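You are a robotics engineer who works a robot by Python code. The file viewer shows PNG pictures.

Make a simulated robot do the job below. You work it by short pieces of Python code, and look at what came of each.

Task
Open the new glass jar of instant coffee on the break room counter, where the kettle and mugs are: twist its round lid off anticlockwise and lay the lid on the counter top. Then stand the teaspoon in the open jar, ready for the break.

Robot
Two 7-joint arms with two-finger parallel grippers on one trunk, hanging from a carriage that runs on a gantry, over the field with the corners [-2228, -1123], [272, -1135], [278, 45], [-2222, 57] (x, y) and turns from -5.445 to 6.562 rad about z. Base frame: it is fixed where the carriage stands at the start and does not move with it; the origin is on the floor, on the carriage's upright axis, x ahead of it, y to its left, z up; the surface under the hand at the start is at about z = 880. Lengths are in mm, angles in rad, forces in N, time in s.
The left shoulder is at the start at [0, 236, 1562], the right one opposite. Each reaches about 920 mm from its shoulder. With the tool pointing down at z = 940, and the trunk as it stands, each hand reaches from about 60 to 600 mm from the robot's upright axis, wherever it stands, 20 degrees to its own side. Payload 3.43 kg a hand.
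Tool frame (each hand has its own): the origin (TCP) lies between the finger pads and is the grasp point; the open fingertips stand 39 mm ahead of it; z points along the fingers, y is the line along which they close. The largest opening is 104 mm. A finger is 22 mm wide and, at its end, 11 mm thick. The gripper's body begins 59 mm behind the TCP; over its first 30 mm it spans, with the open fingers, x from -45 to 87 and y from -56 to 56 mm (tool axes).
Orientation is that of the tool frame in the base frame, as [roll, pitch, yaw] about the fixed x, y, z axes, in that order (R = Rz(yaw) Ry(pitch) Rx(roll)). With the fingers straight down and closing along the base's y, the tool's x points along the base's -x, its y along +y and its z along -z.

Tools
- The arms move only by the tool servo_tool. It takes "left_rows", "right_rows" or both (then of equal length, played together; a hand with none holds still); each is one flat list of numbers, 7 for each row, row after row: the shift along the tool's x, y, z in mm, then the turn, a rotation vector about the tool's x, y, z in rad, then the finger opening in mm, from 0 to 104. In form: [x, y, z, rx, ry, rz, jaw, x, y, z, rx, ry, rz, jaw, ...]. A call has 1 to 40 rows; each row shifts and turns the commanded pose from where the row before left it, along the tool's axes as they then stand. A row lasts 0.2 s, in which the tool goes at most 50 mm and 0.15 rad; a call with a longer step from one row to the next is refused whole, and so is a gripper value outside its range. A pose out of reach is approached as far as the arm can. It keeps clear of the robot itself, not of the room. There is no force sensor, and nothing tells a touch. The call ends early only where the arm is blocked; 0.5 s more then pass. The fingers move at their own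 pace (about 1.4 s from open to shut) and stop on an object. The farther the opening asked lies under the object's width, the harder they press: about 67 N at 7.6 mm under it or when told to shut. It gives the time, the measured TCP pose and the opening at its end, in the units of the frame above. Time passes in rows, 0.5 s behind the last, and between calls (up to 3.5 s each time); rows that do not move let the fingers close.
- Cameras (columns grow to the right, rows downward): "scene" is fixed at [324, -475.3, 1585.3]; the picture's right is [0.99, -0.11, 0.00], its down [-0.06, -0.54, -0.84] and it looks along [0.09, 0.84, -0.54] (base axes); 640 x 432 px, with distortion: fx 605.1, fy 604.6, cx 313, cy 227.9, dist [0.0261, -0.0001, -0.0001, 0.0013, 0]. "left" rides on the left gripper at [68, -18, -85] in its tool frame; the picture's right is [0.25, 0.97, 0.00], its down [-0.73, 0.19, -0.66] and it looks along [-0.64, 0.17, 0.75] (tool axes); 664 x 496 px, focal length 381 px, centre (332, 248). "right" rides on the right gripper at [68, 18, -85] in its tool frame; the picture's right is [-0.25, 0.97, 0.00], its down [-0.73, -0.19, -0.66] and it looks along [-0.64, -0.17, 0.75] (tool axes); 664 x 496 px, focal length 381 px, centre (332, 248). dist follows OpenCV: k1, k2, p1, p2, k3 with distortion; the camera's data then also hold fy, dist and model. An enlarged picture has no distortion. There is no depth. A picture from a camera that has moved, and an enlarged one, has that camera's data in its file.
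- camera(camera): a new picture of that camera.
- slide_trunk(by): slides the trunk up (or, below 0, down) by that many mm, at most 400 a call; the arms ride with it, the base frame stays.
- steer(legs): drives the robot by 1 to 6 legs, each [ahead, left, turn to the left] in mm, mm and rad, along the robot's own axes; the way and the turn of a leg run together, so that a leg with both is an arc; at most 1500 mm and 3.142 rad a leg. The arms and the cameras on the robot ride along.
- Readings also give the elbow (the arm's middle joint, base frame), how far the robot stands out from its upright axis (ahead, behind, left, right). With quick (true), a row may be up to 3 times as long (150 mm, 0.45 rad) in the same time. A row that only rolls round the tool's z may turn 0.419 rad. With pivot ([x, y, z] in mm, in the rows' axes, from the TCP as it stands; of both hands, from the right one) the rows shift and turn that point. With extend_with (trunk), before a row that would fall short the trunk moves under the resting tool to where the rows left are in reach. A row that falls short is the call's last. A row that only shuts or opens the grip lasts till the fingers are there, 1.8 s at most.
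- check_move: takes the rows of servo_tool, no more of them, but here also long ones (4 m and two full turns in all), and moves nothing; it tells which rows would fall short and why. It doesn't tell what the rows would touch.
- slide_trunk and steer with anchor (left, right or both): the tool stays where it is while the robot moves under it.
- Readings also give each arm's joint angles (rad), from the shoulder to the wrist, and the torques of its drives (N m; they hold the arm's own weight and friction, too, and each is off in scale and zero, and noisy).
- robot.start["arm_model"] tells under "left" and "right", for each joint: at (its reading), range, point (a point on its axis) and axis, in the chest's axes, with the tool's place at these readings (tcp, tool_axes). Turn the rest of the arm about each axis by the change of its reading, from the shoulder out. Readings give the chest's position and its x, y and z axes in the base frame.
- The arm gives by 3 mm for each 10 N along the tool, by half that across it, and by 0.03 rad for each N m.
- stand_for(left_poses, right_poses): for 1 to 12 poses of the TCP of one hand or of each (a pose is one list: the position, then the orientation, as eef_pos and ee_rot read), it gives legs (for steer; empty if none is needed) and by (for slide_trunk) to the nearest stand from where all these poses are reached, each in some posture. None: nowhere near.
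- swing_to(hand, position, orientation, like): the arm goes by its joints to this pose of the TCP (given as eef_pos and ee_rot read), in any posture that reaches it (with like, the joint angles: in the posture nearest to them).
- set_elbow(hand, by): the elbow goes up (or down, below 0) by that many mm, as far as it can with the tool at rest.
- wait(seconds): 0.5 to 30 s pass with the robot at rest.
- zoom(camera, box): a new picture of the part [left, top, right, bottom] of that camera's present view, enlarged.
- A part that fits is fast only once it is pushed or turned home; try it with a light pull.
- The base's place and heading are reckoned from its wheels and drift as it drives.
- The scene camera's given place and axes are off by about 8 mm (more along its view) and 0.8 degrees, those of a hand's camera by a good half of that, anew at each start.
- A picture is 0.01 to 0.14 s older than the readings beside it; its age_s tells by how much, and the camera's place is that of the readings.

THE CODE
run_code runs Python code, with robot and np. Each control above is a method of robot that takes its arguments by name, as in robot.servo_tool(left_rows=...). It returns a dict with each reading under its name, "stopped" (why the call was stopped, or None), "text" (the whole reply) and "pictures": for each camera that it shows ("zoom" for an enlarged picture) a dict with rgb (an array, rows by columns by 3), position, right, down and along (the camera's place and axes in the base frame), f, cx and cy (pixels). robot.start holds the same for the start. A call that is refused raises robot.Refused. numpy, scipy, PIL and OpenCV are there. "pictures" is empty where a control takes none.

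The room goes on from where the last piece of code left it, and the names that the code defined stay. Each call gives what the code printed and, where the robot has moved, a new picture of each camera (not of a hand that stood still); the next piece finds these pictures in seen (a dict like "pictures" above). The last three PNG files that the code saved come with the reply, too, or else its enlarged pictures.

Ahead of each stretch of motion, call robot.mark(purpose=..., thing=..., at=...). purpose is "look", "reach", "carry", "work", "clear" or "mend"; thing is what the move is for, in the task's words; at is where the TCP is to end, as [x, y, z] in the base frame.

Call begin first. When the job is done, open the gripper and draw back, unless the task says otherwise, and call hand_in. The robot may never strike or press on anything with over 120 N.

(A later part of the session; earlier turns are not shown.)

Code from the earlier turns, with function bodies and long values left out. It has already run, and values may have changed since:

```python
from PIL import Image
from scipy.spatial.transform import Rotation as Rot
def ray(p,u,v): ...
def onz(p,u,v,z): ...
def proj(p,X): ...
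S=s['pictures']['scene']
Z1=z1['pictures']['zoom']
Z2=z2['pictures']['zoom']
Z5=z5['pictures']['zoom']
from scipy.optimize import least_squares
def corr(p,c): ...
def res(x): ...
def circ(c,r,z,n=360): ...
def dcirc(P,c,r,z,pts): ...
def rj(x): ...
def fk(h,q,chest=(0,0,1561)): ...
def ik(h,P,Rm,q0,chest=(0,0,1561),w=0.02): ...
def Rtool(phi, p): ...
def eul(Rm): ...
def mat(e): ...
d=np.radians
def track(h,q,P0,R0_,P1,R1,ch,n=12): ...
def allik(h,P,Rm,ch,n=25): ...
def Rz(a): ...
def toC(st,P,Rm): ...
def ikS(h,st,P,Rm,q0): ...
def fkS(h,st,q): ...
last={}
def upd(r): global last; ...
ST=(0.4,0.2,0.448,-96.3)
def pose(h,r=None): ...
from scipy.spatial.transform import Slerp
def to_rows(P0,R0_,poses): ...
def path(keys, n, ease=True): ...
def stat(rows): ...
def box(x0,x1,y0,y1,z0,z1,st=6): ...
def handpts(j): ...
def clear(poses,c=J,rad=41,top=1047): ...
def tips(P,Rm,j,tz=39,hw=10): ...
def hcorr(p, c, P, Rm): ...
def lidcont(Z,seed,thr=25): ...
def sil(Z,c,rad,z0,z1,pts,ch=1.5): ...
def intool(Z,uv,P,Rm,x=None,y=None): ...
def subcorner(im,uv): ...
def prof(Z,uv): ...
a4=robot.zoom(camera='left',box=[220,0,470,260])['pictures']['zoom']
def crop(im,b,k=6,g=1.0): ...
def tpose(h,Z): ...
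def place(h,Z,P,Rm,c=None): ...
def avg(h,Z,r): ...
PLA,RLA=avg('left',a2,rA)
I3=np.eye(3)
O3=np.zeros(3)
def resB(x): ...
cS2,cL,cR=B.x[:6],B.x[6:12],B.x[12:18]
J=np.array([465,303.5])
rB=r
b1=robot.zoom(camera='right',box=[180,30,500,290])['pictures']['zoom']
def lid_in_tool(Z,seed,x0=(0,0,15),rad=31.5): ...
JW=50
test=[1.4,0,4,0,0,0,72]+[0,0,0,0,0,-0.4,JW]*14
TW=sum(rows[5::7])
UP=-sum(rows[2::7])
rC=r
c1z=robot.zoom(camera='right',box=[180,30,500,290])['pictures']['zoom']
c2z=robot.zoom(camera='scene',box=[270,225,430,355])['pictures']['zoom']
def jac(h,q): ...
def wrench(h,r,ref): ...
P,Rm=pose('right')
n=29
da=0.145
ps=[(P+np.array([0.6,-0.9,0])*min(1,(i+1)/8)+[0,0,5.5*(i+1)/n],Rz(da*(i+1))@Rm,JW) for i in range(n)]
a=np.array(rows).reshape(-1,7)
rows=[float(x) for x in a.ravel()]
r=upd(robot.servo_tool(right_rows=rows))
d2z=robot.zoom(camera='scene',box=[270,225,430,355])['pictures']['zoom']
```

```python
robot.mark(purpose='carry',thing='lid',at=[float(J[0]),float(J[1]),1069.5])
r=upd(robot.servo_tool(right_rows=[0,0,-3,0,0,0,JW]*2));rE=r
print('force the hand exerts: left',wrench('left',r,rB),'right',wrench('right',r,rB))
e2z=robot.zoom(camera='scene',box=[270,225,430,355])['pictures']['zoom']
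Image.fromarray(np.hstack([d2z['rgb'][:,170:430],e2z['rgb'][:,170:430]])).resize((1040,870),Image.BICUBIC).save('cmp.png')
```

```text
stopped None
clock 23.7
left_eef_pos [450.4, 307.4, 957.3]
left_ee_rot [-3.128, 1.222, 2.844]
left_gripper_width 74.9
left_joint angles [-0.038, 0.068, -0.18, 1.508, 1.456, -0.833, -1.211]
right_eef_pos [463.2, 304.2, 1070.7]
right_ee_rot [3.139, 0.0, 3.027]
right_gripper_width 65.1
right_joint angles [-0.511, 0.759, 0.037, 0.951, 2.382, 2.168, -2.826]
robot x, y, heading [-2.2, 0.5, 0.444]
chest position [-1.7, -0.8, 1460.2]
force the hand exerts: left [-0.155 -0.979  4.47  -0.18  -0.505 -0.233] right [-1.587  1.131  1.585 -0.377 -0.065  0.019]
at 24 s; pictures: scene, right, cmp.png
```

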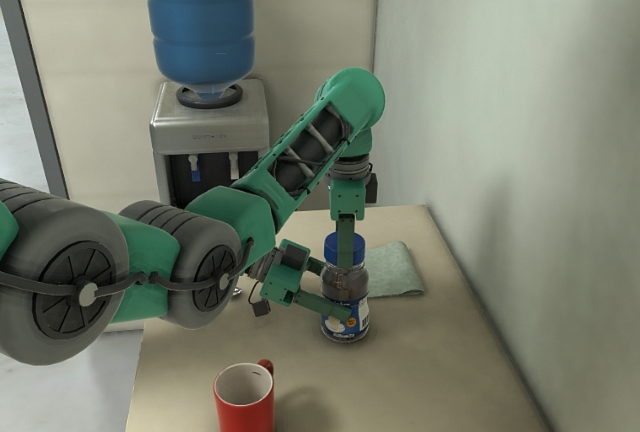

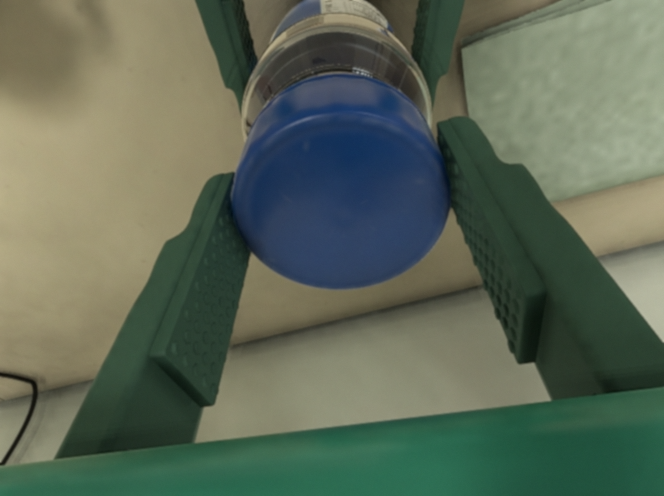

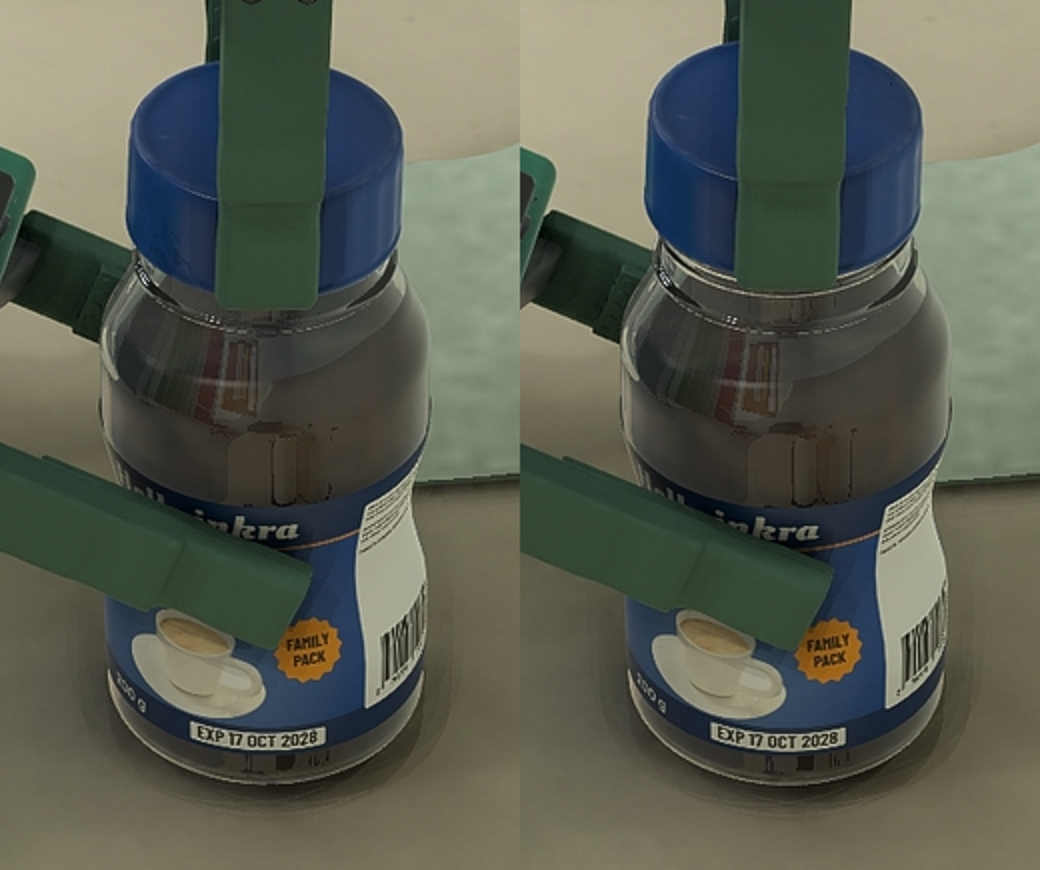

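```python
P,Rm=avg('right',seen['right'],rE);yaw0=eul(Rm)[2]-np.pi
Pput=np.array([505,150,915.0]);Rput=Rtool(yaw0-0.4,d(90))
ks=[(0,P,Rm,JW),(0.17,P+[0,0,28],Rm,JW),(0.33,P+[12,-45,36],Rtool(yaw0-0.1,d(90)),JW),(0.55,[498,175,1050],Rtool(yaw0-0.3,d(90)),JW),(0.75,[505,150,975],Rput,JW),(1,Pput+[0,0,6],Rput,JW)]
pr=path(ks,15)+[(Pput+[0,0,2.5],Rput,JW),(Pput,Rput,JW)]
for p,_,_ in pr: print(p.round(0),round(np.linalg.norm(p[:2]-J)),end='; ')
rr=to_rows(P,Rm,pr)
PL,RL=pose('left')
pl=[(PL-[0,0,2.5*np.clip((i-3)/4,0,1)],RL,60) for i in range(len(pr))]
rl=to_rows(PL,RL,pl)
print(stat(rr));ck=robot.check_move(left_rows=rl,right_rows=rr);print(ck['text'])
if 'every row is in reach' in ck['text']:
    robot.mark(purpose='carry',thing='lid',at=[float(x) for x in Pput])
    r=upd(robot.servo_tool(left_rows=rl,right_rows=rr));rF=r
    print(r['left_joint torques'],r['right_joint torques'],wrench('left',r,rB))
```

```text
[ 463.  303. 1079.] 2; [ 463.  303. 1088.] 2; [ 463.  303. 1096.] 2; [ 465.  297. 1102.] 6; [ 472.  272. 1106.] 32; [ 480.  242. 1103.] 63; [ 490.  205. 1081.] 101; [ 498.  176. 1052.] 131; [ 502.  161. 1021.] 147; [505. 152. 989.] 157; [505. 150. 966.] 159; [505. 150. 949.] 159; [505. 150. 936.] 159; [505. 150. 927.] 159; [505. 150. 921.] 159; [505. 150. 918.] 159; [505. 150. 915.] 159; (17, np.float64(44.0), np.float64(0.078))
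every row is in reach
stopped None
clock 27.8
left_eef_pos [451.1, 307.4, 955.2]
left_ee_rot [-3.131, 1.218, 2.842]
left_gripper_width 74.9
left_joint angles [-0.04, 0.07, -0.182, 1.503, 1.456, -0.831, -1.216]
right_eef_pos [507.5, 151.3, 915.2]
right_ee_rot [3.14, 0.002, 2.627]
right_gripper_width 65.1
right_joint angles [-0.283, 0.429, -0.002, 1.107, 2.55, 1.857, -2.485]
robot x, y, heading [-2.2, 0.5, 0.444]
chest position [-1.5, -0.7, 1460.3]
[0.73, 16.34, 11.1, 12.11, 1.55, 0.49, 0.05] [-0.04, 17.08, 13.26, 7.87, 0.51, 0.47, 0.45] [-0.474  0.042  2.539 -0.123 -0.321 -0.148]
at 28 s; pictures: scene, right
```

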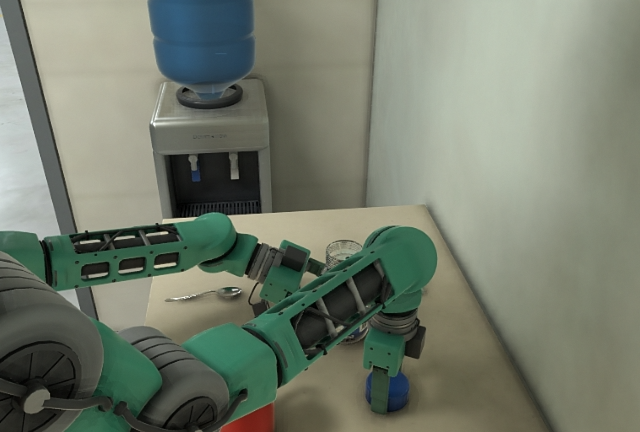

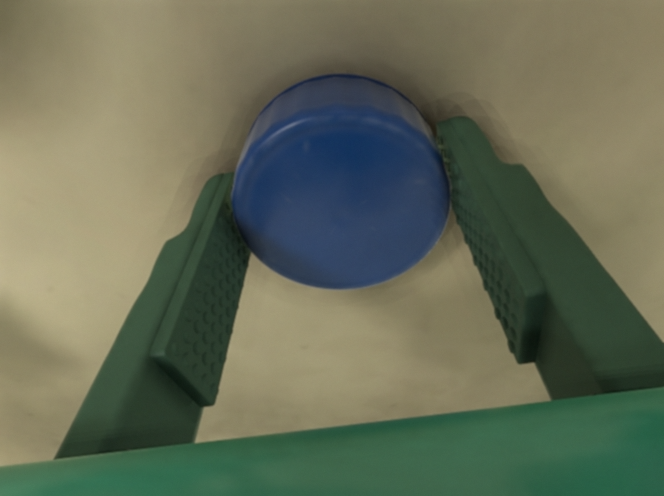

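```python
f1=robot.zoom(camera='scene',box=[335,350,440,425])['pictures']['zoom']
f2=robot.zoom(camera='scene',box=[155,270,261,320])['pictures']['zoom']
f3=robot.zoom(camera='left',box=[0,0,664,496])['pictures']['zoom']
print(proj(corr(f1,cS2),tips(*pose('right'),65+22,32,10.5)))
Zs=corr(Z2,cS2);print('spoon',onz(Zs,78,245,882),onz(Zs,357,196,890),onz(Zs,489,188,890))
Zt=place('right',seen['right'],O3,I3,cR)
print([intool(Zt,uv,O3,I3,x=x).round(1).tolist() for uv,x in zip([(234,172),(437,123)],(10.5,10.5))])
```

```text
[[215.045 365.059]
 [296.002 391.39 ]
 [318.012 127.62 ]
 [393.878 150.3  ]]
spoon [160.11  411.997 882.   ] [253.966 418.032 890.   ] [298.688 417.457 890.   ]
[[10.5, -32.2, 31.5], [10.5, 32.4, 31.3]]
at 28 s; pictures: 050_zoom.png, 051_zoom.png, 052_zoom.png
```

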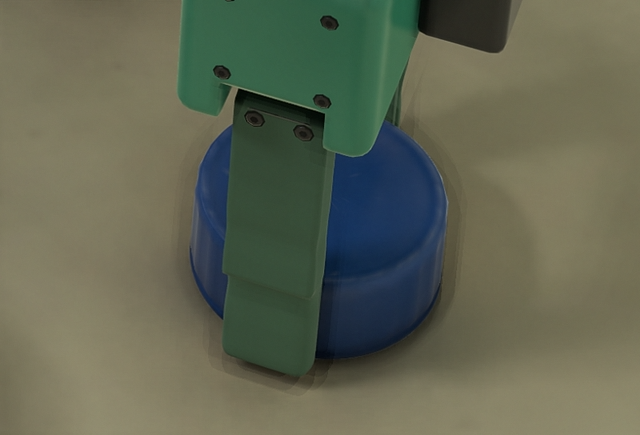

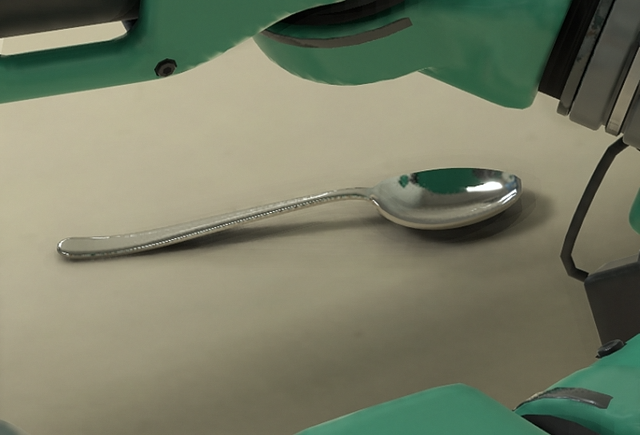

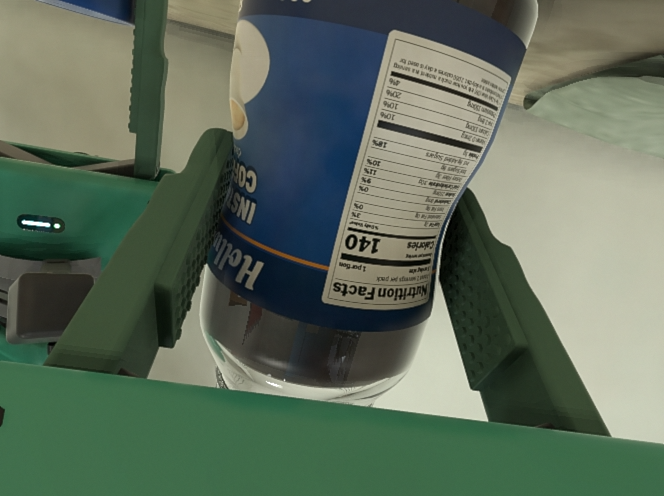

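```python
PL,RL=pose('left');PR,RR=pose('right')
RS=Rtool(d(3),d(70));Pabove=np.array([188,413.5,884])-(21+70)*RS[:,2]
hb=RL[:,2]*[1,1,0];hb/=np.linalg.norm(hb)
sl=Slerp([0,1],Rot.from_matrix([RL,RS]))
pl=[(PL,RL,100)]+path([(0,PL,RL,100),(0.28,PL-65*hb+[0,0,12],sl(0.05).as_matrix(),100),(0.6,[275,372,992],sl(0.55).as_matrix(),60),(1,Pabove,RS,28)],14)
Rend=Rtool(yaw0-0.4,d(90))
pr=[(PR,RR,77)]+path([(0,PR,RR,77),(0.3,PR+[0,0,45],RR,82),(1,[545,20,1040],Rend,90)],14)
print(Pabove,clear(pl[1:],J,40))
for p,r_,j in pl[:8]: print(clear([(p,r_,j)],J,40),end=' ')
rl,rr=to_rows(PL,RL,pl),to_rows(PR,RR,pr);print(stat(rl),stat(rr))
print(robot.check_move(left_rows=rl,right_rows=rr)['text'])
ST=(-1.5,-0.7,0.448,-100.7)
q=np.array(last['left_joint angles'])
for n,P,Rm in [('above',Pabove,RS),('grasp',Pabove+70*RS[:,2],RS),('lift',[250,420,1080],Rtool(d(40),d(100))),('mid',[350,380,1170],Rtool(d(80),d(130))),('over',[455,320,1185],Rtool(d(115),d(150))),('in',[460,310,1090],Rtool(d(115),d(150))),('lean',[490,250,1090],Rtool(d(115),d(110)))]:
    q,e,er=ikS('left',ST,P,Rm,q);print(n,q,round(e,1),round(er,3),fkS('left',ST,q)[2][3:6].round().tolist())
q,e,er=ikS('right',ST,[545,20,1040],Rend,np.array(last['right_joint angles']));pts=fkS('right',ST,q)[2];print(q,pts.round().tolist(),proj(corr(S,cS2),pts[2:]).round().tolist())
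```

```text
[156.919 411.871 969.512] (np.float64(9.0), np.float64(15.5))
(np.float64(9.4), np.float64(13.7)) (np.float64(9.1), np.float64(15.5)) (np.float64(9.0), np.float64(18.1)) (np.float64(10.0), np.float64(21.6)) (np.float64(16.7), np.float64(26.2)) (np.float64(28.1), np.float64(36.2)) (np.float64(50.7), np.float64(55.3)) (np.float64(84.3), np.float64(72.1)) (15, np.float64(39.0), np.float64(0.134)) (15, np.float64(22.1), np.float64(0.0))
every row is in reach
above [ 0.36  -0.44  -0.018  2.177  0.784 -1.763 -0.205] 0.0 0.0 [[-177.0, 135.0, 1152.0], [-91.0, 225.0, 1133.0], [84.0, 408.0, 1171.0]]
grasp [ 0.303 -0.346 -0.079  1.989  0.685 -1.547 -0.277] 0.0 0.0 [[-167.0, 152.0, 1145.0], [-80.0, 235.0, 1107.0], [108.0, 409.0, 1105.0]]
lift [ 0.098 -0.453  1.274  1.005  1.145 -2.662  1.278] 0.0 0.0 [[-41.0, 250.0, 1232.0], [67.0, 315.0, 1226.0], [278.0, 444.0, 1291.0]]
mid [ 0.119  0.147  1.461  0.035  1.872 -2.862  2.3  ] 1.9 0.021 [[51.0, 311.0, 1344.0], [155.0, 377.0, 1315.0], [371.0, 514.0, 1334.0]]
over [ 0.074  0.066  1.36   0.189  1.739 -2.052  2.256] 0.0 0.0 [[49.0, 300.0, 1313.0], [155.0, 361.0, 1281.0], [376.0, 488.0, 1292.0]]
in [ 0.054  0.123  1.126  0.188  1.652 -1.897  2.031] 0.0 0.0 [[59.0, 301.0, 1284.0], [159.0, 356.0, 1231.0], [381.0, 478.0, 1197.0]]
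lean [-0.264  0.174  1.194  0.265  0.935 -1.874  2.427] 0.0 0.0 [[87.0, 247.0, 1305.0], [208.0, 270.0, 1276.0], [459.0, 316.0, 1292.0]]
[-0.035  0.013  0.625  1.199  2.283  2.327 -3.002] [[101.0, -213.0, 1563.0], [101.0, -213.0, 1460.0], [103.0, -212.0, 1299.0], [215.0, -154.0, 1191.0], [326.0, -95.0, 1187.0], [545.0, 20.0, 1254.0], [545.0, 20.0, 1184.0]] [[-144.0, 436.0], [117.0, 451.0], [263.0, 384.0], [476.0, 230.0], [466.0, 286.0]]
at 28 s; pictures: scene
```

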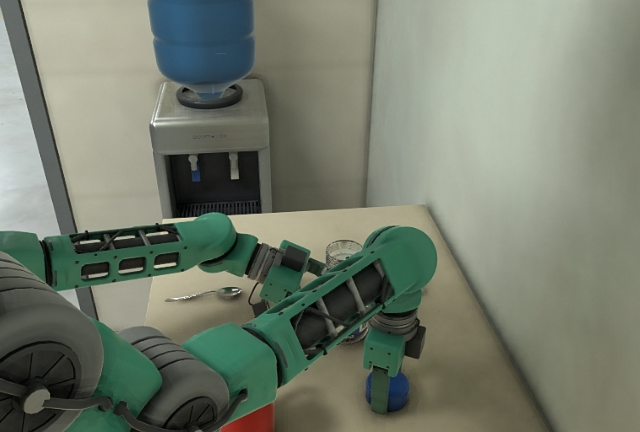

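```python
Rend=Rtool(yaw0-0.8,d(90))
pr=[(PR,RR,77)]+path([(0,PR,RR,77),(0.3,PR+[0,0,45],RR,82),(1,[555,-10,1030],Rend,90)],14)
rr=to_rows(PR,RR,pr)
ck=robot.check_move(left_rows=rl,right_rows=rr);print(ck['text'])
if 'every row is in reach' in ck['text']:
    robot.mark(purpose='clear',thing='lid and jar',at=[float(x) for x in PL])
    r=robot.servo_tool(left_rows=rl[:7],right_rows=rr[:7]);print(r['left_gripper_width'],r['right_gripper_width'])
    robot.mark(purpose='reach',thing='teaspoon',at=[float(x) for x in Pabove])
    r=upd(robot.servo_tool(left_rows=rl[7:],right_rows=rr[7:]));rG=r
```

```text
every row is in reach
99.8 77.3
stopped None
clock 32.9
left_eef_pos [157.0, 414.4, 969.4]
left_ee_rot [-3.136, 0.352, -3.093]
left_gripper_width 28.2
left_joint angles [0.374, -0.461, 0.021, 2.157, 0.796, -1.765, -0.222]
right_eef_pos [552.9, -13.5, 1031.7]
right_ee_rot [3.141, -0.002, 2.228]
right_gripper_width 88.7
right_joint angles [0.03, 0.152, 0.258, 1.468, 2.232, 2.398, -2.717]
robot x, y, heading [-2.2, 0.5, 0.444]
chest position [-1.5, -0.6, 1460.2]
at 33 s; pictures: scene, right, left
```

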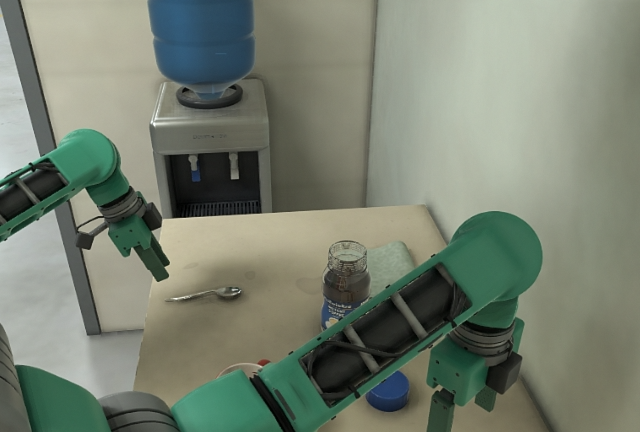

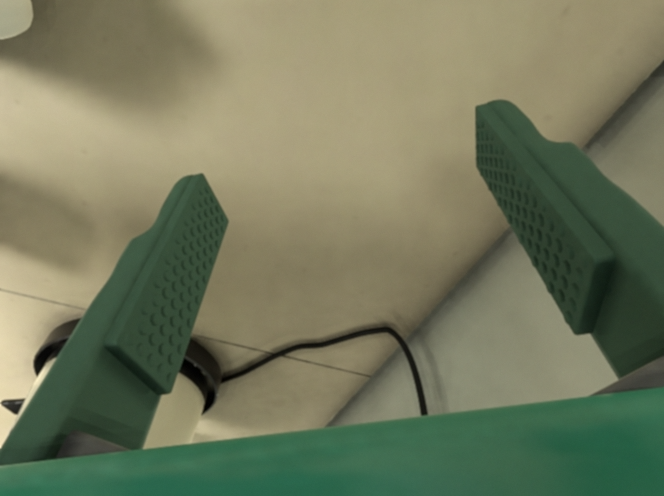

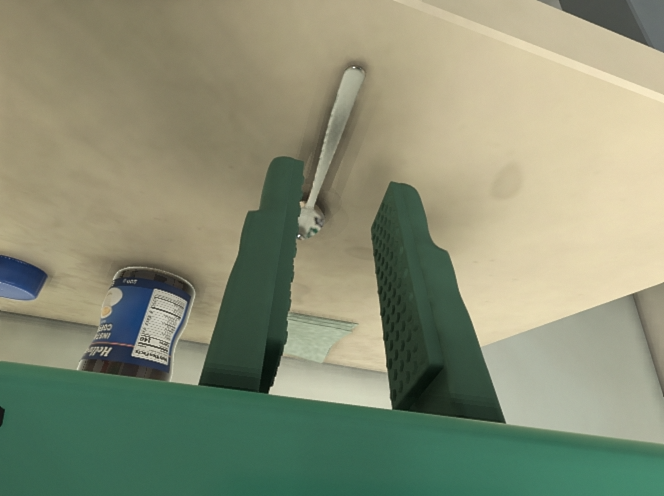

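```python
PG=dict(seen)
g1=robot.zoom(camera='left',box=[230,50,430,250])['pictures']['zoom']
g2=robot.zoom(camera='scene',box=[140,245,246,317])['pictures']['zoom']
g3=robot.zoom(camera='scene',box=[295,232,401,304])['pictures']['zoom']
PLG,RLG=avg('left',g1,rG);print(PLG,eul(RLG),tpose('left',g1)[0])
```

```text
[156.086 413.824 969.887] [-3.136  0.353 -3.093] [155.172 413.248 970.373]
at 33 s; pictures: 059_zoom.png, 060_zoom.png, 061_zoom.png
```

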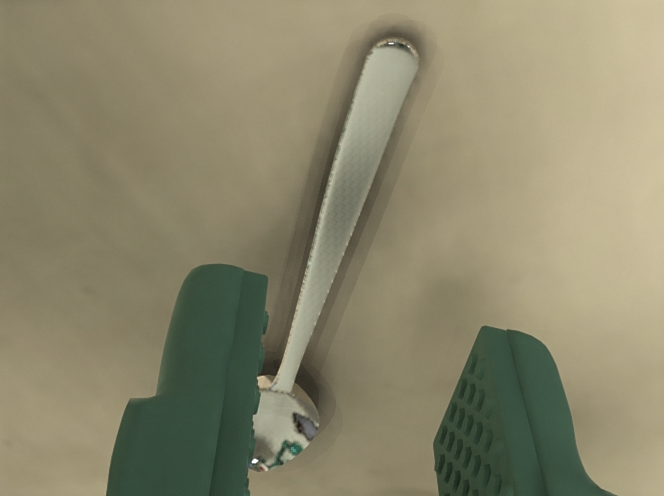

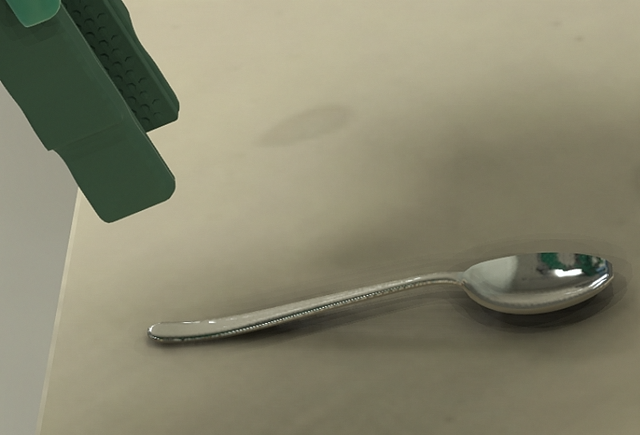

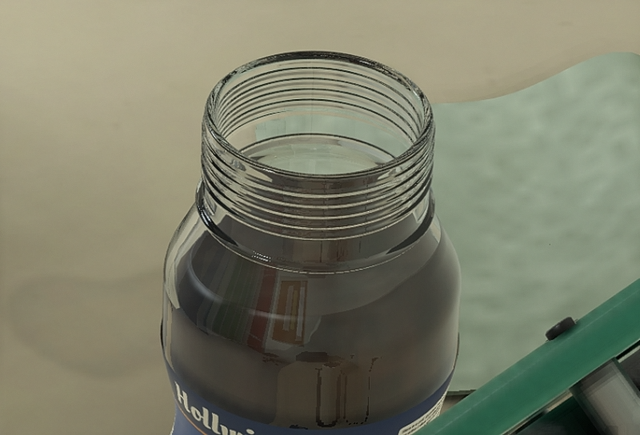

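```python
G1=place('left',g1,PLG,RLG,cL);G2=corr(g2,cS2);G3=corr(g3,cS2)
Zt=place('left',g1,O3,I3,cL)
print('tips',[intool(Zt,uv,O3,I3,x=x).round(1).tolist() for uv,x in zip([(268,275),(482,325),(433,444)],(10.5,10.5,-10.5))])
print('tips in scene',proj(G2,tips(PLG,RLG,28.2,24.2,10.5)).round().tolist(),proj(G2,tips(PLG,RLG,28.2+20,24.2,11)[:2]).round().tolist())
def tri(rays):
    A=sum(np.eye(3)-np.outer(dd,dd) for o,dd in rays);b=sum((np.eye(3)-np.outer(dd,dd))@o for o,dd in rays);X=np.linalg.solve(A,b)
    return X,[round(float(np.linalg.norm(np.cross(X-o,dd))),1) for o,dd in rays]
for n,a,b in [('end',(398,39),(148,333)),('neck',(281,389),(466,278)),('stain',None,None)]:
    if a: print(n,tri([ray(G1,*a),ray(G2,*b)]))
print('stain',tri([ray(place('left',PG['left'],PLG,RLG,cL),507,181),ray(G2,305,125)]))
# handle centre line: left-camera line against scene points
cl_=np.array([(398,39),(391,62),(377,110),(358,165),(339,220),(318,280),(300,335),(282,388)],float)
for uv in [(160,332),(190,329),(220,325),(250,319),(280,311),(320,300),(360,290),(400,281),(435,276)]:
    o,dd=ray(G2,*uv);zs=np.arange(870,905,0.1);X=o+np.outer((zs-o[2])/dd[2],dd);p=proj(G1,X)
    e=np.abs(p[:,0]-np.interp(p[:,1],cl_[:,1],cl_[:,0]));print(X[e.argmin()].round(1),end=' ')
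print()
print('widths',[np.linalg.norm(onz(G1,*a,884)-onz(G1,*b,884)).round(1) for a,b in(((366,56),(418,70)),((343,130),(390,143)),((322,205),(358,216)))])
def rr_(x): return dcirc(G3,x[:2],x[2],x[3],[(318,51),(205,112),(433,124),(318,181),(245,66),(395,70),(235,158),(400,167)])
o=least_squares(lambda x:rr_([x[0],x[1],x[2],1043.5]),[466,303,29],diff_step=1e-3);print(o.x,o.fun)
Lg=place('left',PG['left'],PLG,RLG,cL)
o=least_squares(lambda x:dcirc(Lg,x[:2],x[2],882,[(150,266),(125,267),(180,275),(113,279),(193,287)]),[466,303,38],diff_step=1e-3);print(o.x,o.fun)
A4=place('left',a4,PLA,RLA,cL)
for uv in[(270,420),(225,415),(320,428)]:
    o_,dd=ray(A4,*uv);t=np.arange(50,200,.1);X=o_+np.outer(t,dd);i=np.argmax(np.linalg.norm(X[:,:2]-J,axis=1)<35);print('coffee top',X[i])
```

```text
tips [[10.5, -14.7, 25.4], [10.5, 14.6, 25.1], [-10.5, 14.6, 25.2]]
tips in scene [[100.0, 194.0], [167.0, 168.0], [105.0, 137.0], [171.0, 111.0]] [[96.0, 216.0], [167.0, 188.0]]
end (array([159.801, 414.101, 880.835]), [0.4, 0.4])
neck (array([254.34 , 417.079, 890.265]), [0.3, 0.3])
stain (array([200.063, 517.651, 879.129]), [0.0, 0.0])
[163.  414.7 880.1] [171.7 415.2 880. ] [180.6 415.6 880.4] [189.6 415.8 881.8] [198.7 415.8 884. ] [210.9 415.7 887.2] [223.  415.8 889.9] [235.  416.  892.1] [245.5 416.3 892.8] 
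widths [np.float64(9.1), np.float64(9.0), np.float64(7.6)]
[470.005 298.973  29.385] [0.906 0.084 0.81  0.793 0.592 0.288 0.144 1.337]
[464.558 299.04   42.192] [1.301 1.841 1.834 0.603 1.069]
coffee top [431.484 313.583 994.31 ]
coffee top [430.127 301.438 996.185]
coffee top [295.396 347.783 952.342]
at 33 s; pictures: none, as the robot has not moved
```

```python
RG=Rtool(d(1),d(82));corner=np.array([184,415.4,880.7])
Pg=corner-22*RG[:,2]-10.5*RG[:,0];Pg0=Pg-3.2*RG[:,2]
pl=path([(0,PLG,RLG,28),(0.7,Pg0-18*RG[:,2],RG,20),(1,Pg0,RG,20)],8)
rl=to_rows(PLG,RLG,pl);print(Pg,stat(rl))
robot.mark(purpose='reach',thing='teaspoon',at=[float(x) for x in Pg])
r=upd(robot.servo_tool(left_rows=rl));rH=r;print(r['left_joint torques'])
h1=robot.zoom(camera='left',box=[250,90,430,250])['pictures']['zoom']
h2=robot.zoom(camera='scene',box=[145,250,251,322])['pictures']['zoom']
```

```text
[191.335 415.528 903.947] (8, np.float64(12.1), np.float64(0.049))
stopped None
clock 35.0
left_eef_pos [191.6, 415.4, 907.4]
left_ee_rot [3.142, 0.135, -3.121]
left_gripper_width 20.4
left_joint angles [0.204, -0.257, 0.002, 1.874, 0.654, -1.824, -0.056]
right_eef_pos [553.1, -13.2, 1031.7]
right_ee_rot [3.141, 0.0, 2.228]
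right_gripper_width 88.7
right_joint angles [0.03, 0.152, 0.258, 1.468, 2.232, 2.398, -2.716]
robot x, y, heading [-2.2, 0.5, 0.444]
chest position [-1.5, -0.6, 1460.2]
[0.91, 8.19, 8.53, 10.26, 0.11, 0.21, 0.06]
at 35 s; pictures: scene, left, 063_zoom.png, 064_zoom.png
```

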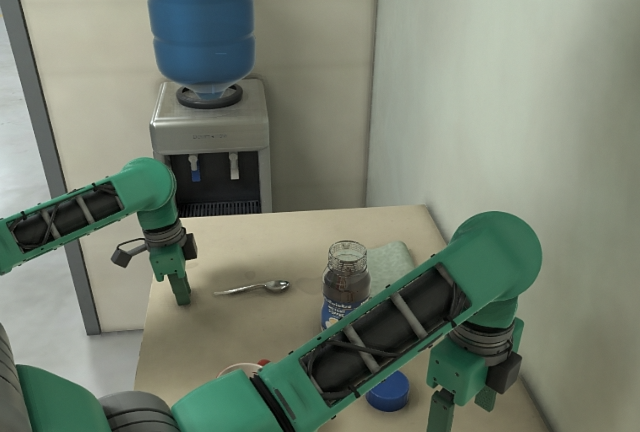

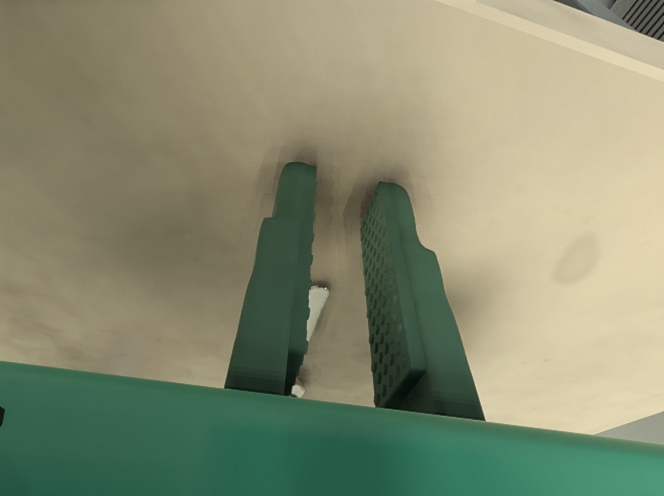

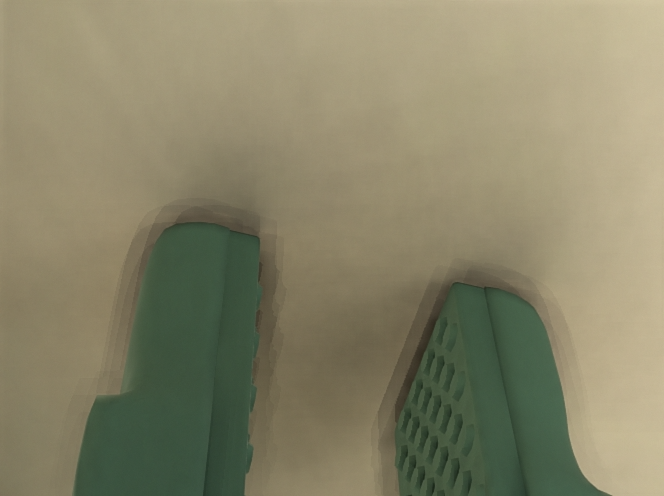

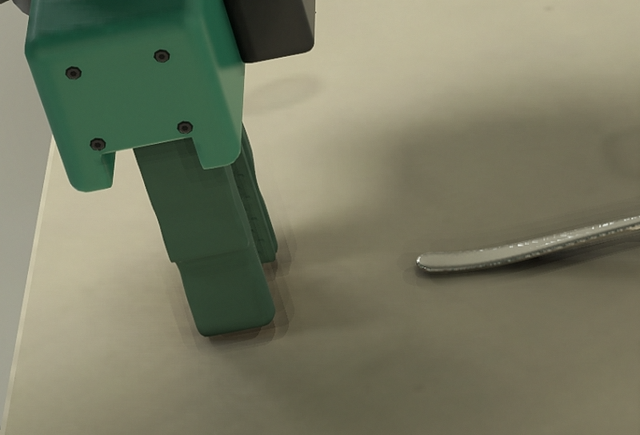

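```python
PH=dict(seen)
h3=robot.zoom(camera='scene',box=[198,250,304,322])['pictures']['zoom']
h4=robot.zoom(camera='left',box=[250,270,390,410])['pictures']['zoom']
sc=robot.camera(camera='scene')['pictures']['scene']
Image.fromarray(np.vstack([crop(PG['scene']['rgb'],[140,230,440,340],3),crop(PH['scene']['rgb'],[140,230,440,340],3),crop(sc['rgb'],[140,230,440,340],3)])).save('cmp.png')
Image.fromarray(h3['rgb']).save('h3.png');Image.fromarray(h4['rgb']).save('h4.png')
PLH,RLH=avg('left',h4,rH);print(PLH)
```

```text
[191.163 415.836 906.758]
at 35 s; pictures: cmp.png, h3.png, h4.png
```

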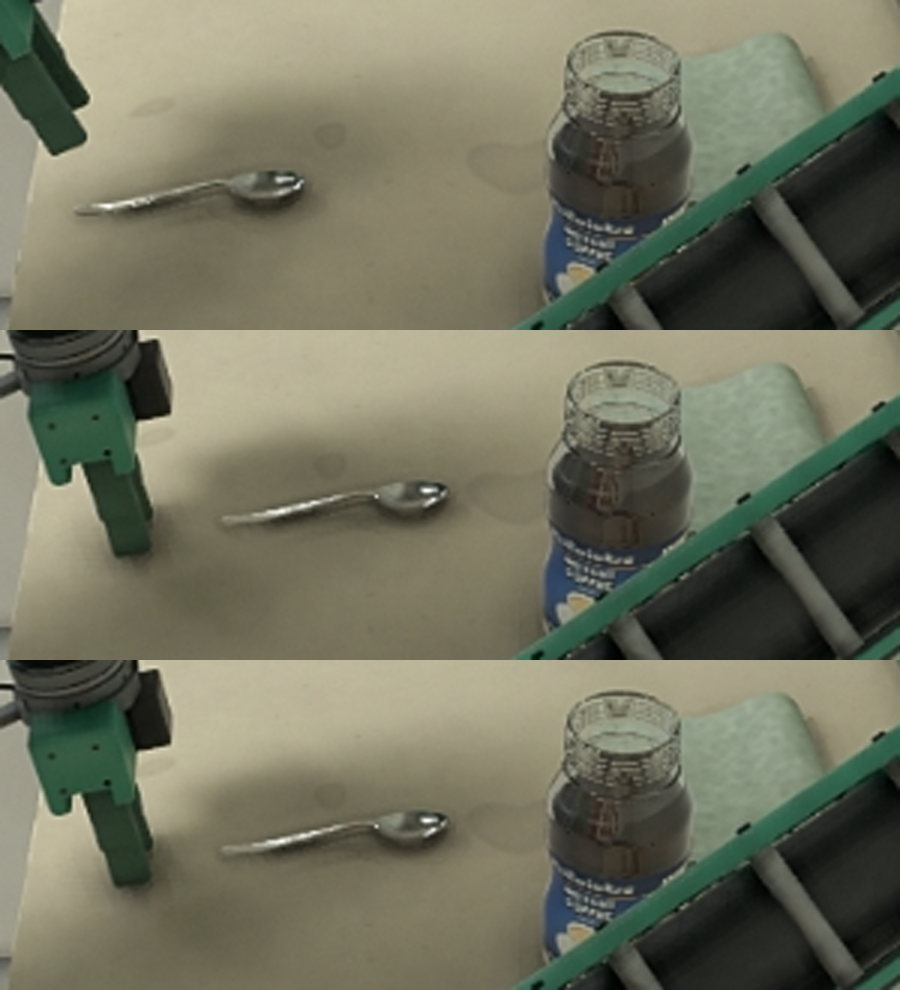

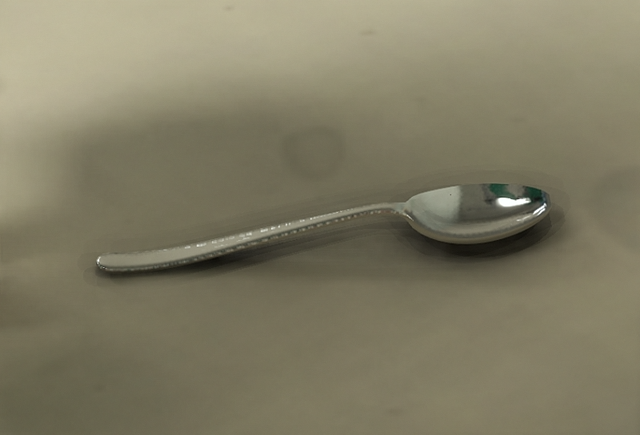

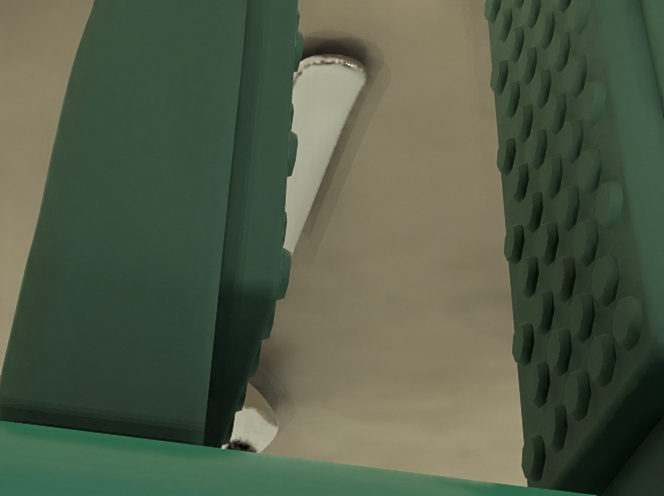

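```python
H3=corr(h3,cS2);H4=place('left',h4,PLH,RLH,cL)
e0,n0=onz(G2,148,333,880.8),onz(G2,466,278,890.3)
e1,n1=onz(H3,96,262,880.8),onz(H3,406,208,890.3)
print(e0,n0,e1,n1,e1-e0,n1-n0)
print('left cam end',onz(H4,332,57,882.5),'earlier',onz(G1,398,39,882.5),tri([ray(H4,332,57),ray(H3,96,262)]))
print('edge',onz(H4,365,72,882),onz(H4,330,160,882),onz(H4,297,245,886))
print('earlier edge',onz(G1,418,70,882),onz(G1,390,143,882),onz(G1,358,216,886))
H2=corr(h2,cS2);print(proj(H2,tips(PLH,RLH,20.4+20,24,11)[:2]).round().tolist())
Zt=place('left',h1,O3,I3,cL)
print('tips',[intool(Zt,uv,O3,I3,x=x).round(1).tolist() for uv,x in zip([(260,237),(455,282),(395,430)],(10.5,10.5,-10.5))])
print('stain',tri([ray(place('left',PG['left'],PLG,RLG,cL),507,181),ray(place('left',PH['left'],PLH,RLH,cL),575,260)]))
```

```text
[159.603 413.7   880.8  ] [254.461 417.547 890.3  ] [247.601 423.288 880.8  ] [342.126 427.232 890.3  ] [87.998  9.588  0.   ] [87.665  9.684  0.   ]
left cam end [246.299 421.805 882.5  ] earlier [159.039 414.048 882.5  ] (array([247.662, 422.133, 881.598]), [0.1, 0.1])
edge [248.837 426.758 882.   ] [270.95  427.622 882.   ] [289.157 427.344 886.   ]
earlier edge [163.756 419.305 882.   ] [180.064 419.761 882.   ] [195.892 418.7   886.   ]
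[[196.0, 334.0], [270.0, 320.0]]
tips [[10.5, -10.5, 23.7], [10.5, 10.7, 23.6], [-10.5, 10.5, 24.1]]
stain (array([202.16 , 519.493, 877.189]), [0.2, 0.2])
at 35 s; pictures: none, as the robot has not moved
```

```python
corner=np.array([271.5,423.6,880.5]);RG=Rtool(d(1.5),d(82))
Pg=corner-22*RG[:,2]-10.5*RG[:,0];Pg0=Pg-3.2*RG[:,2]
pl=path([(0,PLH,RLH,20),(0.22,PLH+[10,1,14],RG,22),(0.55,[250,421.5,930],RG,22),(0.8,Pg0+[-3,0,13],RG,21),(1,Pg0,RG,20)],9)
rl=to_rows(PLH,RLH,pl);print(Pg,stat(rl))
robot.mark(purpose='mend',thing='teaspoon',at=[float(x) for x in Pg])
r=upd(robot.servo_tool(left_rows=rl));rI=r;print(r['left_joint torques'])
i1=robot.zoom(camera='left',box=[250,90,430,250])['pictures']['zoom']
i2=robot.zoom(camera='scene',box=[198,250,304,322])['pictures']['zoom']
```

```text
[278.833 423.792 903.747] (9, np.float64(23.2), np.float64(0.003))
stopped None
clock 38.0
left_eef_pos [279.8, 423.0, 906.6]
left_ee_rot [3.141, 0.138, -3.12]
left_gripper_width 19.8
left_joint angles [0.089, -0.028, 0.017, 1.635, 0.639, -1.819, 0.056]
right_eef_pos [553.1, -13.2, 1031.8]
right_ee_rot [3.141, 0.0, 2.228]
right_gripper_width 89.5
right_joint angles [0.03, 0.152, 0.258, 1.468, 2.232, 2.398, -2.716]
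robot x, y, heading [-2.2, 0.5, 0.444]
chest position [-1.5, -0.6, 1460.2]
[0.63, 13.08, 10.27, 10.56, 0.14, 0.12, 0.03]
at 38 s; pictures: scene, left, 070_zoom.png, 071_zoom.png
```

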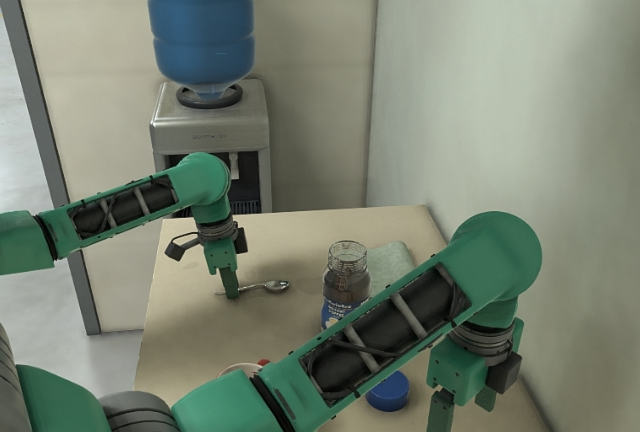

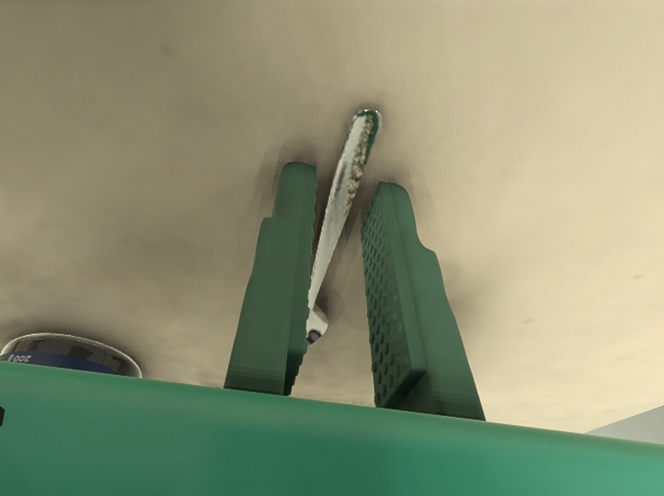

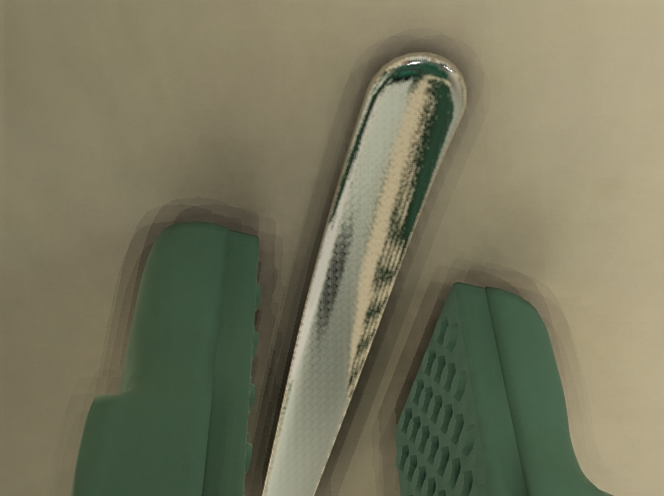

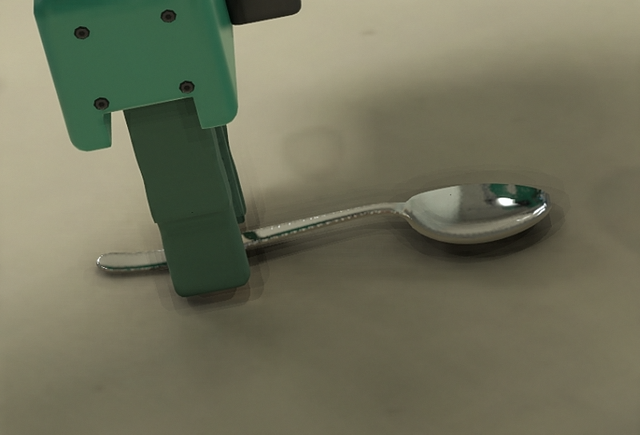

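```python
robot.mark(purpose='reach',thing='teaspoon',at=[float(x) for x in Pg])
r=robot.servo_tool(left_rows=[0,0,2,0,0,0,15, 0,0,1.2,0,0,0,11, 0,0,0,0,0,0,1]);print(r['left_gripper_width'],r['left_eef_pos'],r['left_joint torques'],r['stopped']);rJ=r
if r['left_gripper_width']>4:
    P,Rm=pose('left',r)
    robot.mark(purpose='carry',thing='teaspoon',at=[float(P[0]),float(P[1]),float(P[2]+45)])
    r=upd(robot.servo_tool(left_rows=to_rows(P,Rm,[(P+[0,0,z],Rm,1) for z in(6,20,35,45)])));rK=r
k1=robot.zoom(camera='left',box=[250,90,430,360])['pictures']['zoom']
k2=robot.zoom(camera='scene',box=[198,235,304,307])['pictures']['zoom']
```

```text
8.8 [279.1, 421.9, 903.1] [0.47, 14.4, 10.2, 10.27, 0.14, 0.07, 0.07] None
stopped None
clock 40.6
left_eef_pos [279.6, 422.0, 948.5]
left_ee_rot [3.139, 0.14, -3.12]
left_gripper_width 8.8
left_joint angles [0.086, -0.058, 0.077, 1.712, 0.709, -1.963, 0.138]
right_eef_pos [553.0, -13.2, 1031.7]
right_ee_rot [3.141, 0.0, 2.228]
right_gripper_width 89.5
right_joint angles [0.03, 0.152, 0.258, 1.468, 2.232, 2.398, -2.716]
robot x, y, heading [-2.2, 0.5, 0.444]
chest position [-1.5, -0.6, 1460.2]
at 41 s; pictures: scene, left, 075_zoom.png, 076_zoom.png
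```

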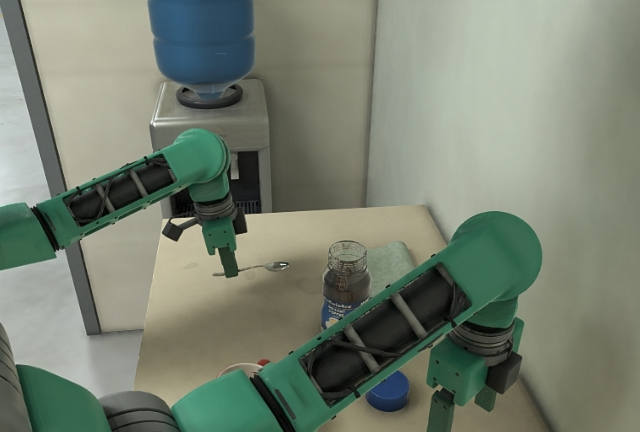

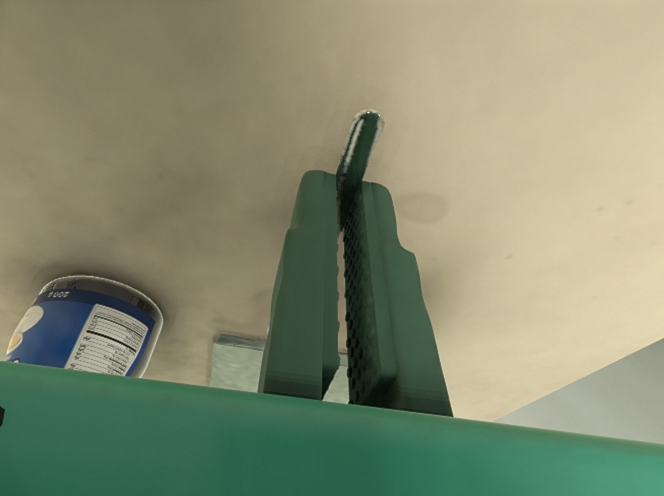

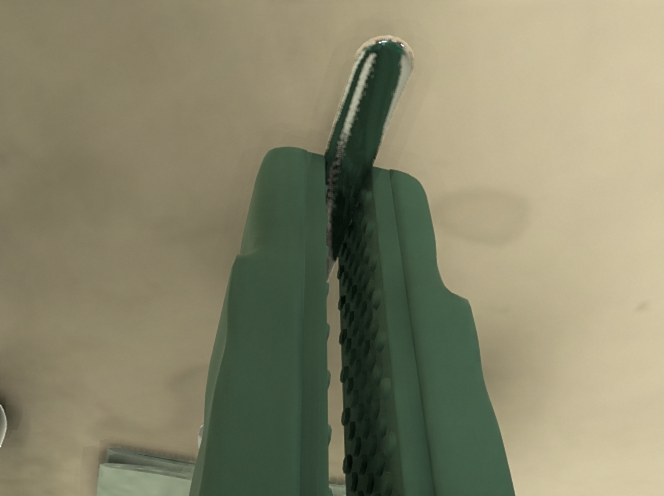

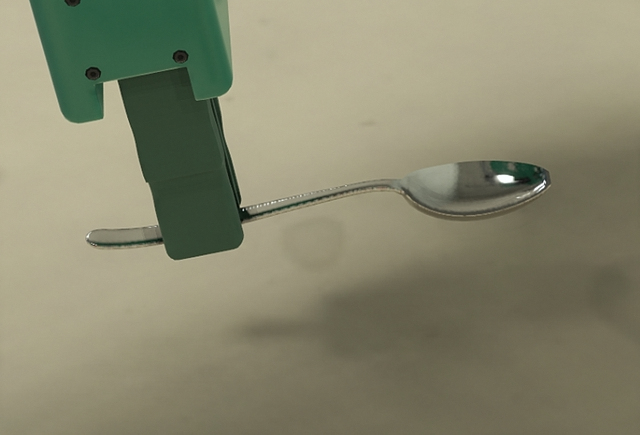

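```python
PK,RK=avg('left',k1,rK);K2=corr(k2,cS2)
pf=proj(K2,tips(PK,RK,8.8+20,22,11)[:2]);print(pf)
off=np.array([(168+244)/2,(261+250)/2])-pf.mean(0);print(off)
SP={n:intool(K2,np.array(uv)-off,PK,RK,y=0) for n,uv in dict(end=(85,239),a=(158,235),b=(245,213),c=(320,195),d=(380,184),neck=(405,187),tip=(551,178)).items()}
print({k:v.round(1).tolist() for k,v in SP.items()})
print('end by hand cam',intool(place('left',k1,O3,I3,cL),(388,37),O3,I3,z=SP['end'][2]))
Lk=place('left',seen['left'],PK,RK,cL)
o=least_squares(lambda x:dcirc(Lk,x[:2],x[2],882,[(85,275),(55,277),(120,283),(150,301),(162,318)]),[466,303,38],diff_step=1e-3);print(o.x,o.fun)
# jar shift as the scene camera sees it: rim now against lid axis at the start
print(proj(corr(Z5,cS2),circ(J,29.4,1043.5)).min(0),proj(corr(Z5,cS2),circ(J,29.4,1043.5)).max(0))
k3=robot.zoom(camera='scene',box=[270,225,430,355])['pictures']['zoom']
Image.fromarray(np.hstack([Z1['rgb'][:,170:430],k3['rgb'][:,170:430]])).resize((1040,870),Image.BICUBIC).save('cmp.png')
```

```text
[[165.665 262.068]
 [239.423 247.806]]
[3.456 0.563]
{'end': [35.2, 0.0, 18.3], 'a': [14.1, -0.0, 22.0], 'b': [-12.6, -0.0, 20.1], 'c': [-35.4, 0.0, 18.8], 'd': [-53.5, -0.0, 19.0], 'neck': [-60.6, -0.0, 21.8], 'tip': [-103.8, 0.0, 28.8]}
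Traceback (most recent call last):
  File "code36", line 6, in <module>
    print('end by hand cam',intool(place('left',k1,O3,I3,cL),(388,37),O3,I3,z=SP['end'][2]))
                            ~~~~~~^^^^^^^^^^^^^^^^^^^^^^^^^^^^^^^^^^^^^^^^^^^^^^^^^^^^^^^^^
TypeError: intool() got an unexpected keyword argument 'z'. Did you mean 'Z'?
at 41 s; pictures: none, as the robot has not moved
```

```python
Lk=place('left',seen['left'] if 'left' in seen else rK['pictures']['left'],PK,RK,cL)
o=least_squares(lambda x:dcirc(Lk,x[:2],x[2],882,[(85,275),(55,277),(120,283),(150,301),(162,318)]),[466,303,38],diff_step=1e-3);print(o.x,o.fun)
o=least_squares(lambda x:dcirc(Lk,x[:2],39.5,882,[(85,275),(55,277),(120,283),(150,301),(162,318)]),[466,303],diff_step=1e-3);print(o.x,o.fun)
k3=robot.zoom(camera='scene',box=[270,225,430,355])['pictures']['zoom']
Image.fromarray(np.hstack([Z1['rgb'][:,170:430],k3['rgb'][:,170:430]])).resize((1040,870),Image.BICUBIC).save('cmp.png')
JR=np.array([468.5,300.5])
TIP=SP['tip'];sdir=(TIP-SP['end']);sdir/=np.linalg.norm(sdir)
def spoonR(phi,lean):
    # spoon's end-to-tip line 'lean' off the vertical, handle away from the hand
    return Rtool(phi,np.pi-lean+np.arctan2(sdir[2],-sdir[0]))
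for ln in(0,10): print(spoonR(d(120),d(ln))@sdir,spoonR(d(120),d(ln))[:,2])
q=np.array(rK['left_joint angles'])
for ph in(110,125,140):
  for ln,zt in((5,1060),(5,990),(10,955)):
    Rm=spoonR(d(ph),d(ln));P=np.r_[JR,zt]-Rm@TIP
    q2,e,er=ikS('left',ST,P,Rm,np.array([0.1,0.1,0.6,1,1.7,-1.9,2.0]));print(ph,ln,zt,P.round(),q2,round(e,1),round(er,3),fkS('left',ST,q2)[2][3:6].round().tolist())
```

```text
[467.337 300.174  39.378] [0.118 0.192 0.548 0.627 0.258]
[467.432 300.09 ] [0.097 0.315 0.544 0.625 0.201]
[ 0.075 -0.13  -0.989] [ 0.499 -0.864  0.075]
[-0.012  0.021 -1.   ] [ 0.498 -0.862 -0.099]
110 5 1060 [ 459.  326. 1164.] [ 0.125  0.403  0.451  0.638  2.349 -2.25   2.295] 0.0 0.0 [[73.0, 326.0, 1234.0], [171.0, 389.0, 1187.0], [386.0, 528.0, 1167.0]]
110 5 990 [ 459.  326. 1094.] [ 0.125  0.59   0.218  0.47   2.289 -2.231  2.064] 0.0 0.0 [[92.0, 338.0, 1241.0], [180.0, 395.0, 1171.0], [386.0, 528.0, 1097.0]]
110 10 955 [ 462.  318. 1061.] [ 0.108  0.64   0.149  0.442  2.152 -2.149  1.953] 0.0 0.0 [[98.0, 337.0, 1243.0], [184.0, 391.0, 1168.0], [389.0, 518.0, 1082.0]]
125 5 1060 [ 453.  323. 1164.] [ 0.137  0.082  0.578  0.936  2.156 -1.875  2.194] 0.0 0.0 [[15.0, 290.0, 1194.0], [116.0, 357.0, 1160.0], [330.0, 499.0, 1167.0]]
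125 5 990 [ 453.  323. 1094.] [ 0.137  0.176  0.447  0.793  2.16  -1.872  2.013] 0.0 0.0 [[24.0, 297.0, 1192.0], [119.0, 359.0, 1136.0], [330.0, 499.0, 1097.0]]
125 10 955 [ 458.  316. 1061.] [ 0.117  0.208  0.411  0.757  2.055 -1.822  1.953] 0.0 0.0 [[30.0, 296.0, 1192.0], [123.0, 356.0, 1132.0], [335.0, 490.0, 1082.0]]
140 5 1060 [ 447.  318. 1164.] [ 0.115 -0.166  0.627  1.193  1.968 -1.501  2.098] 0.0 0.0 [[-37.0, 254.0, 1173.0], [67.0, 320.0, 1145.0], [283.0, 456.0, 1167.0]]
140 5 990 [ 447.  318. 1094.] [ 0.115 -0.098  0.526  1.052  2.022 -1.498  1.915] 0.0 0.0 [[-31.0, 258.0, 1168.0], [67.0, 320.0, 1120.0], [283.0, 456.0, 1097.0]]
140 10 955 [ 454.  312. 1061.] [ 0.094 -0.064  0.499  1.006  1.932 -1.46   1.889] 0.0 0.0 [[-25.0, 259.0, 1168.0], [73.0, 319.0, 1115.0], [291.0, 449.0, 1082.0]]
at 41 s; pictures: cmp.png
```

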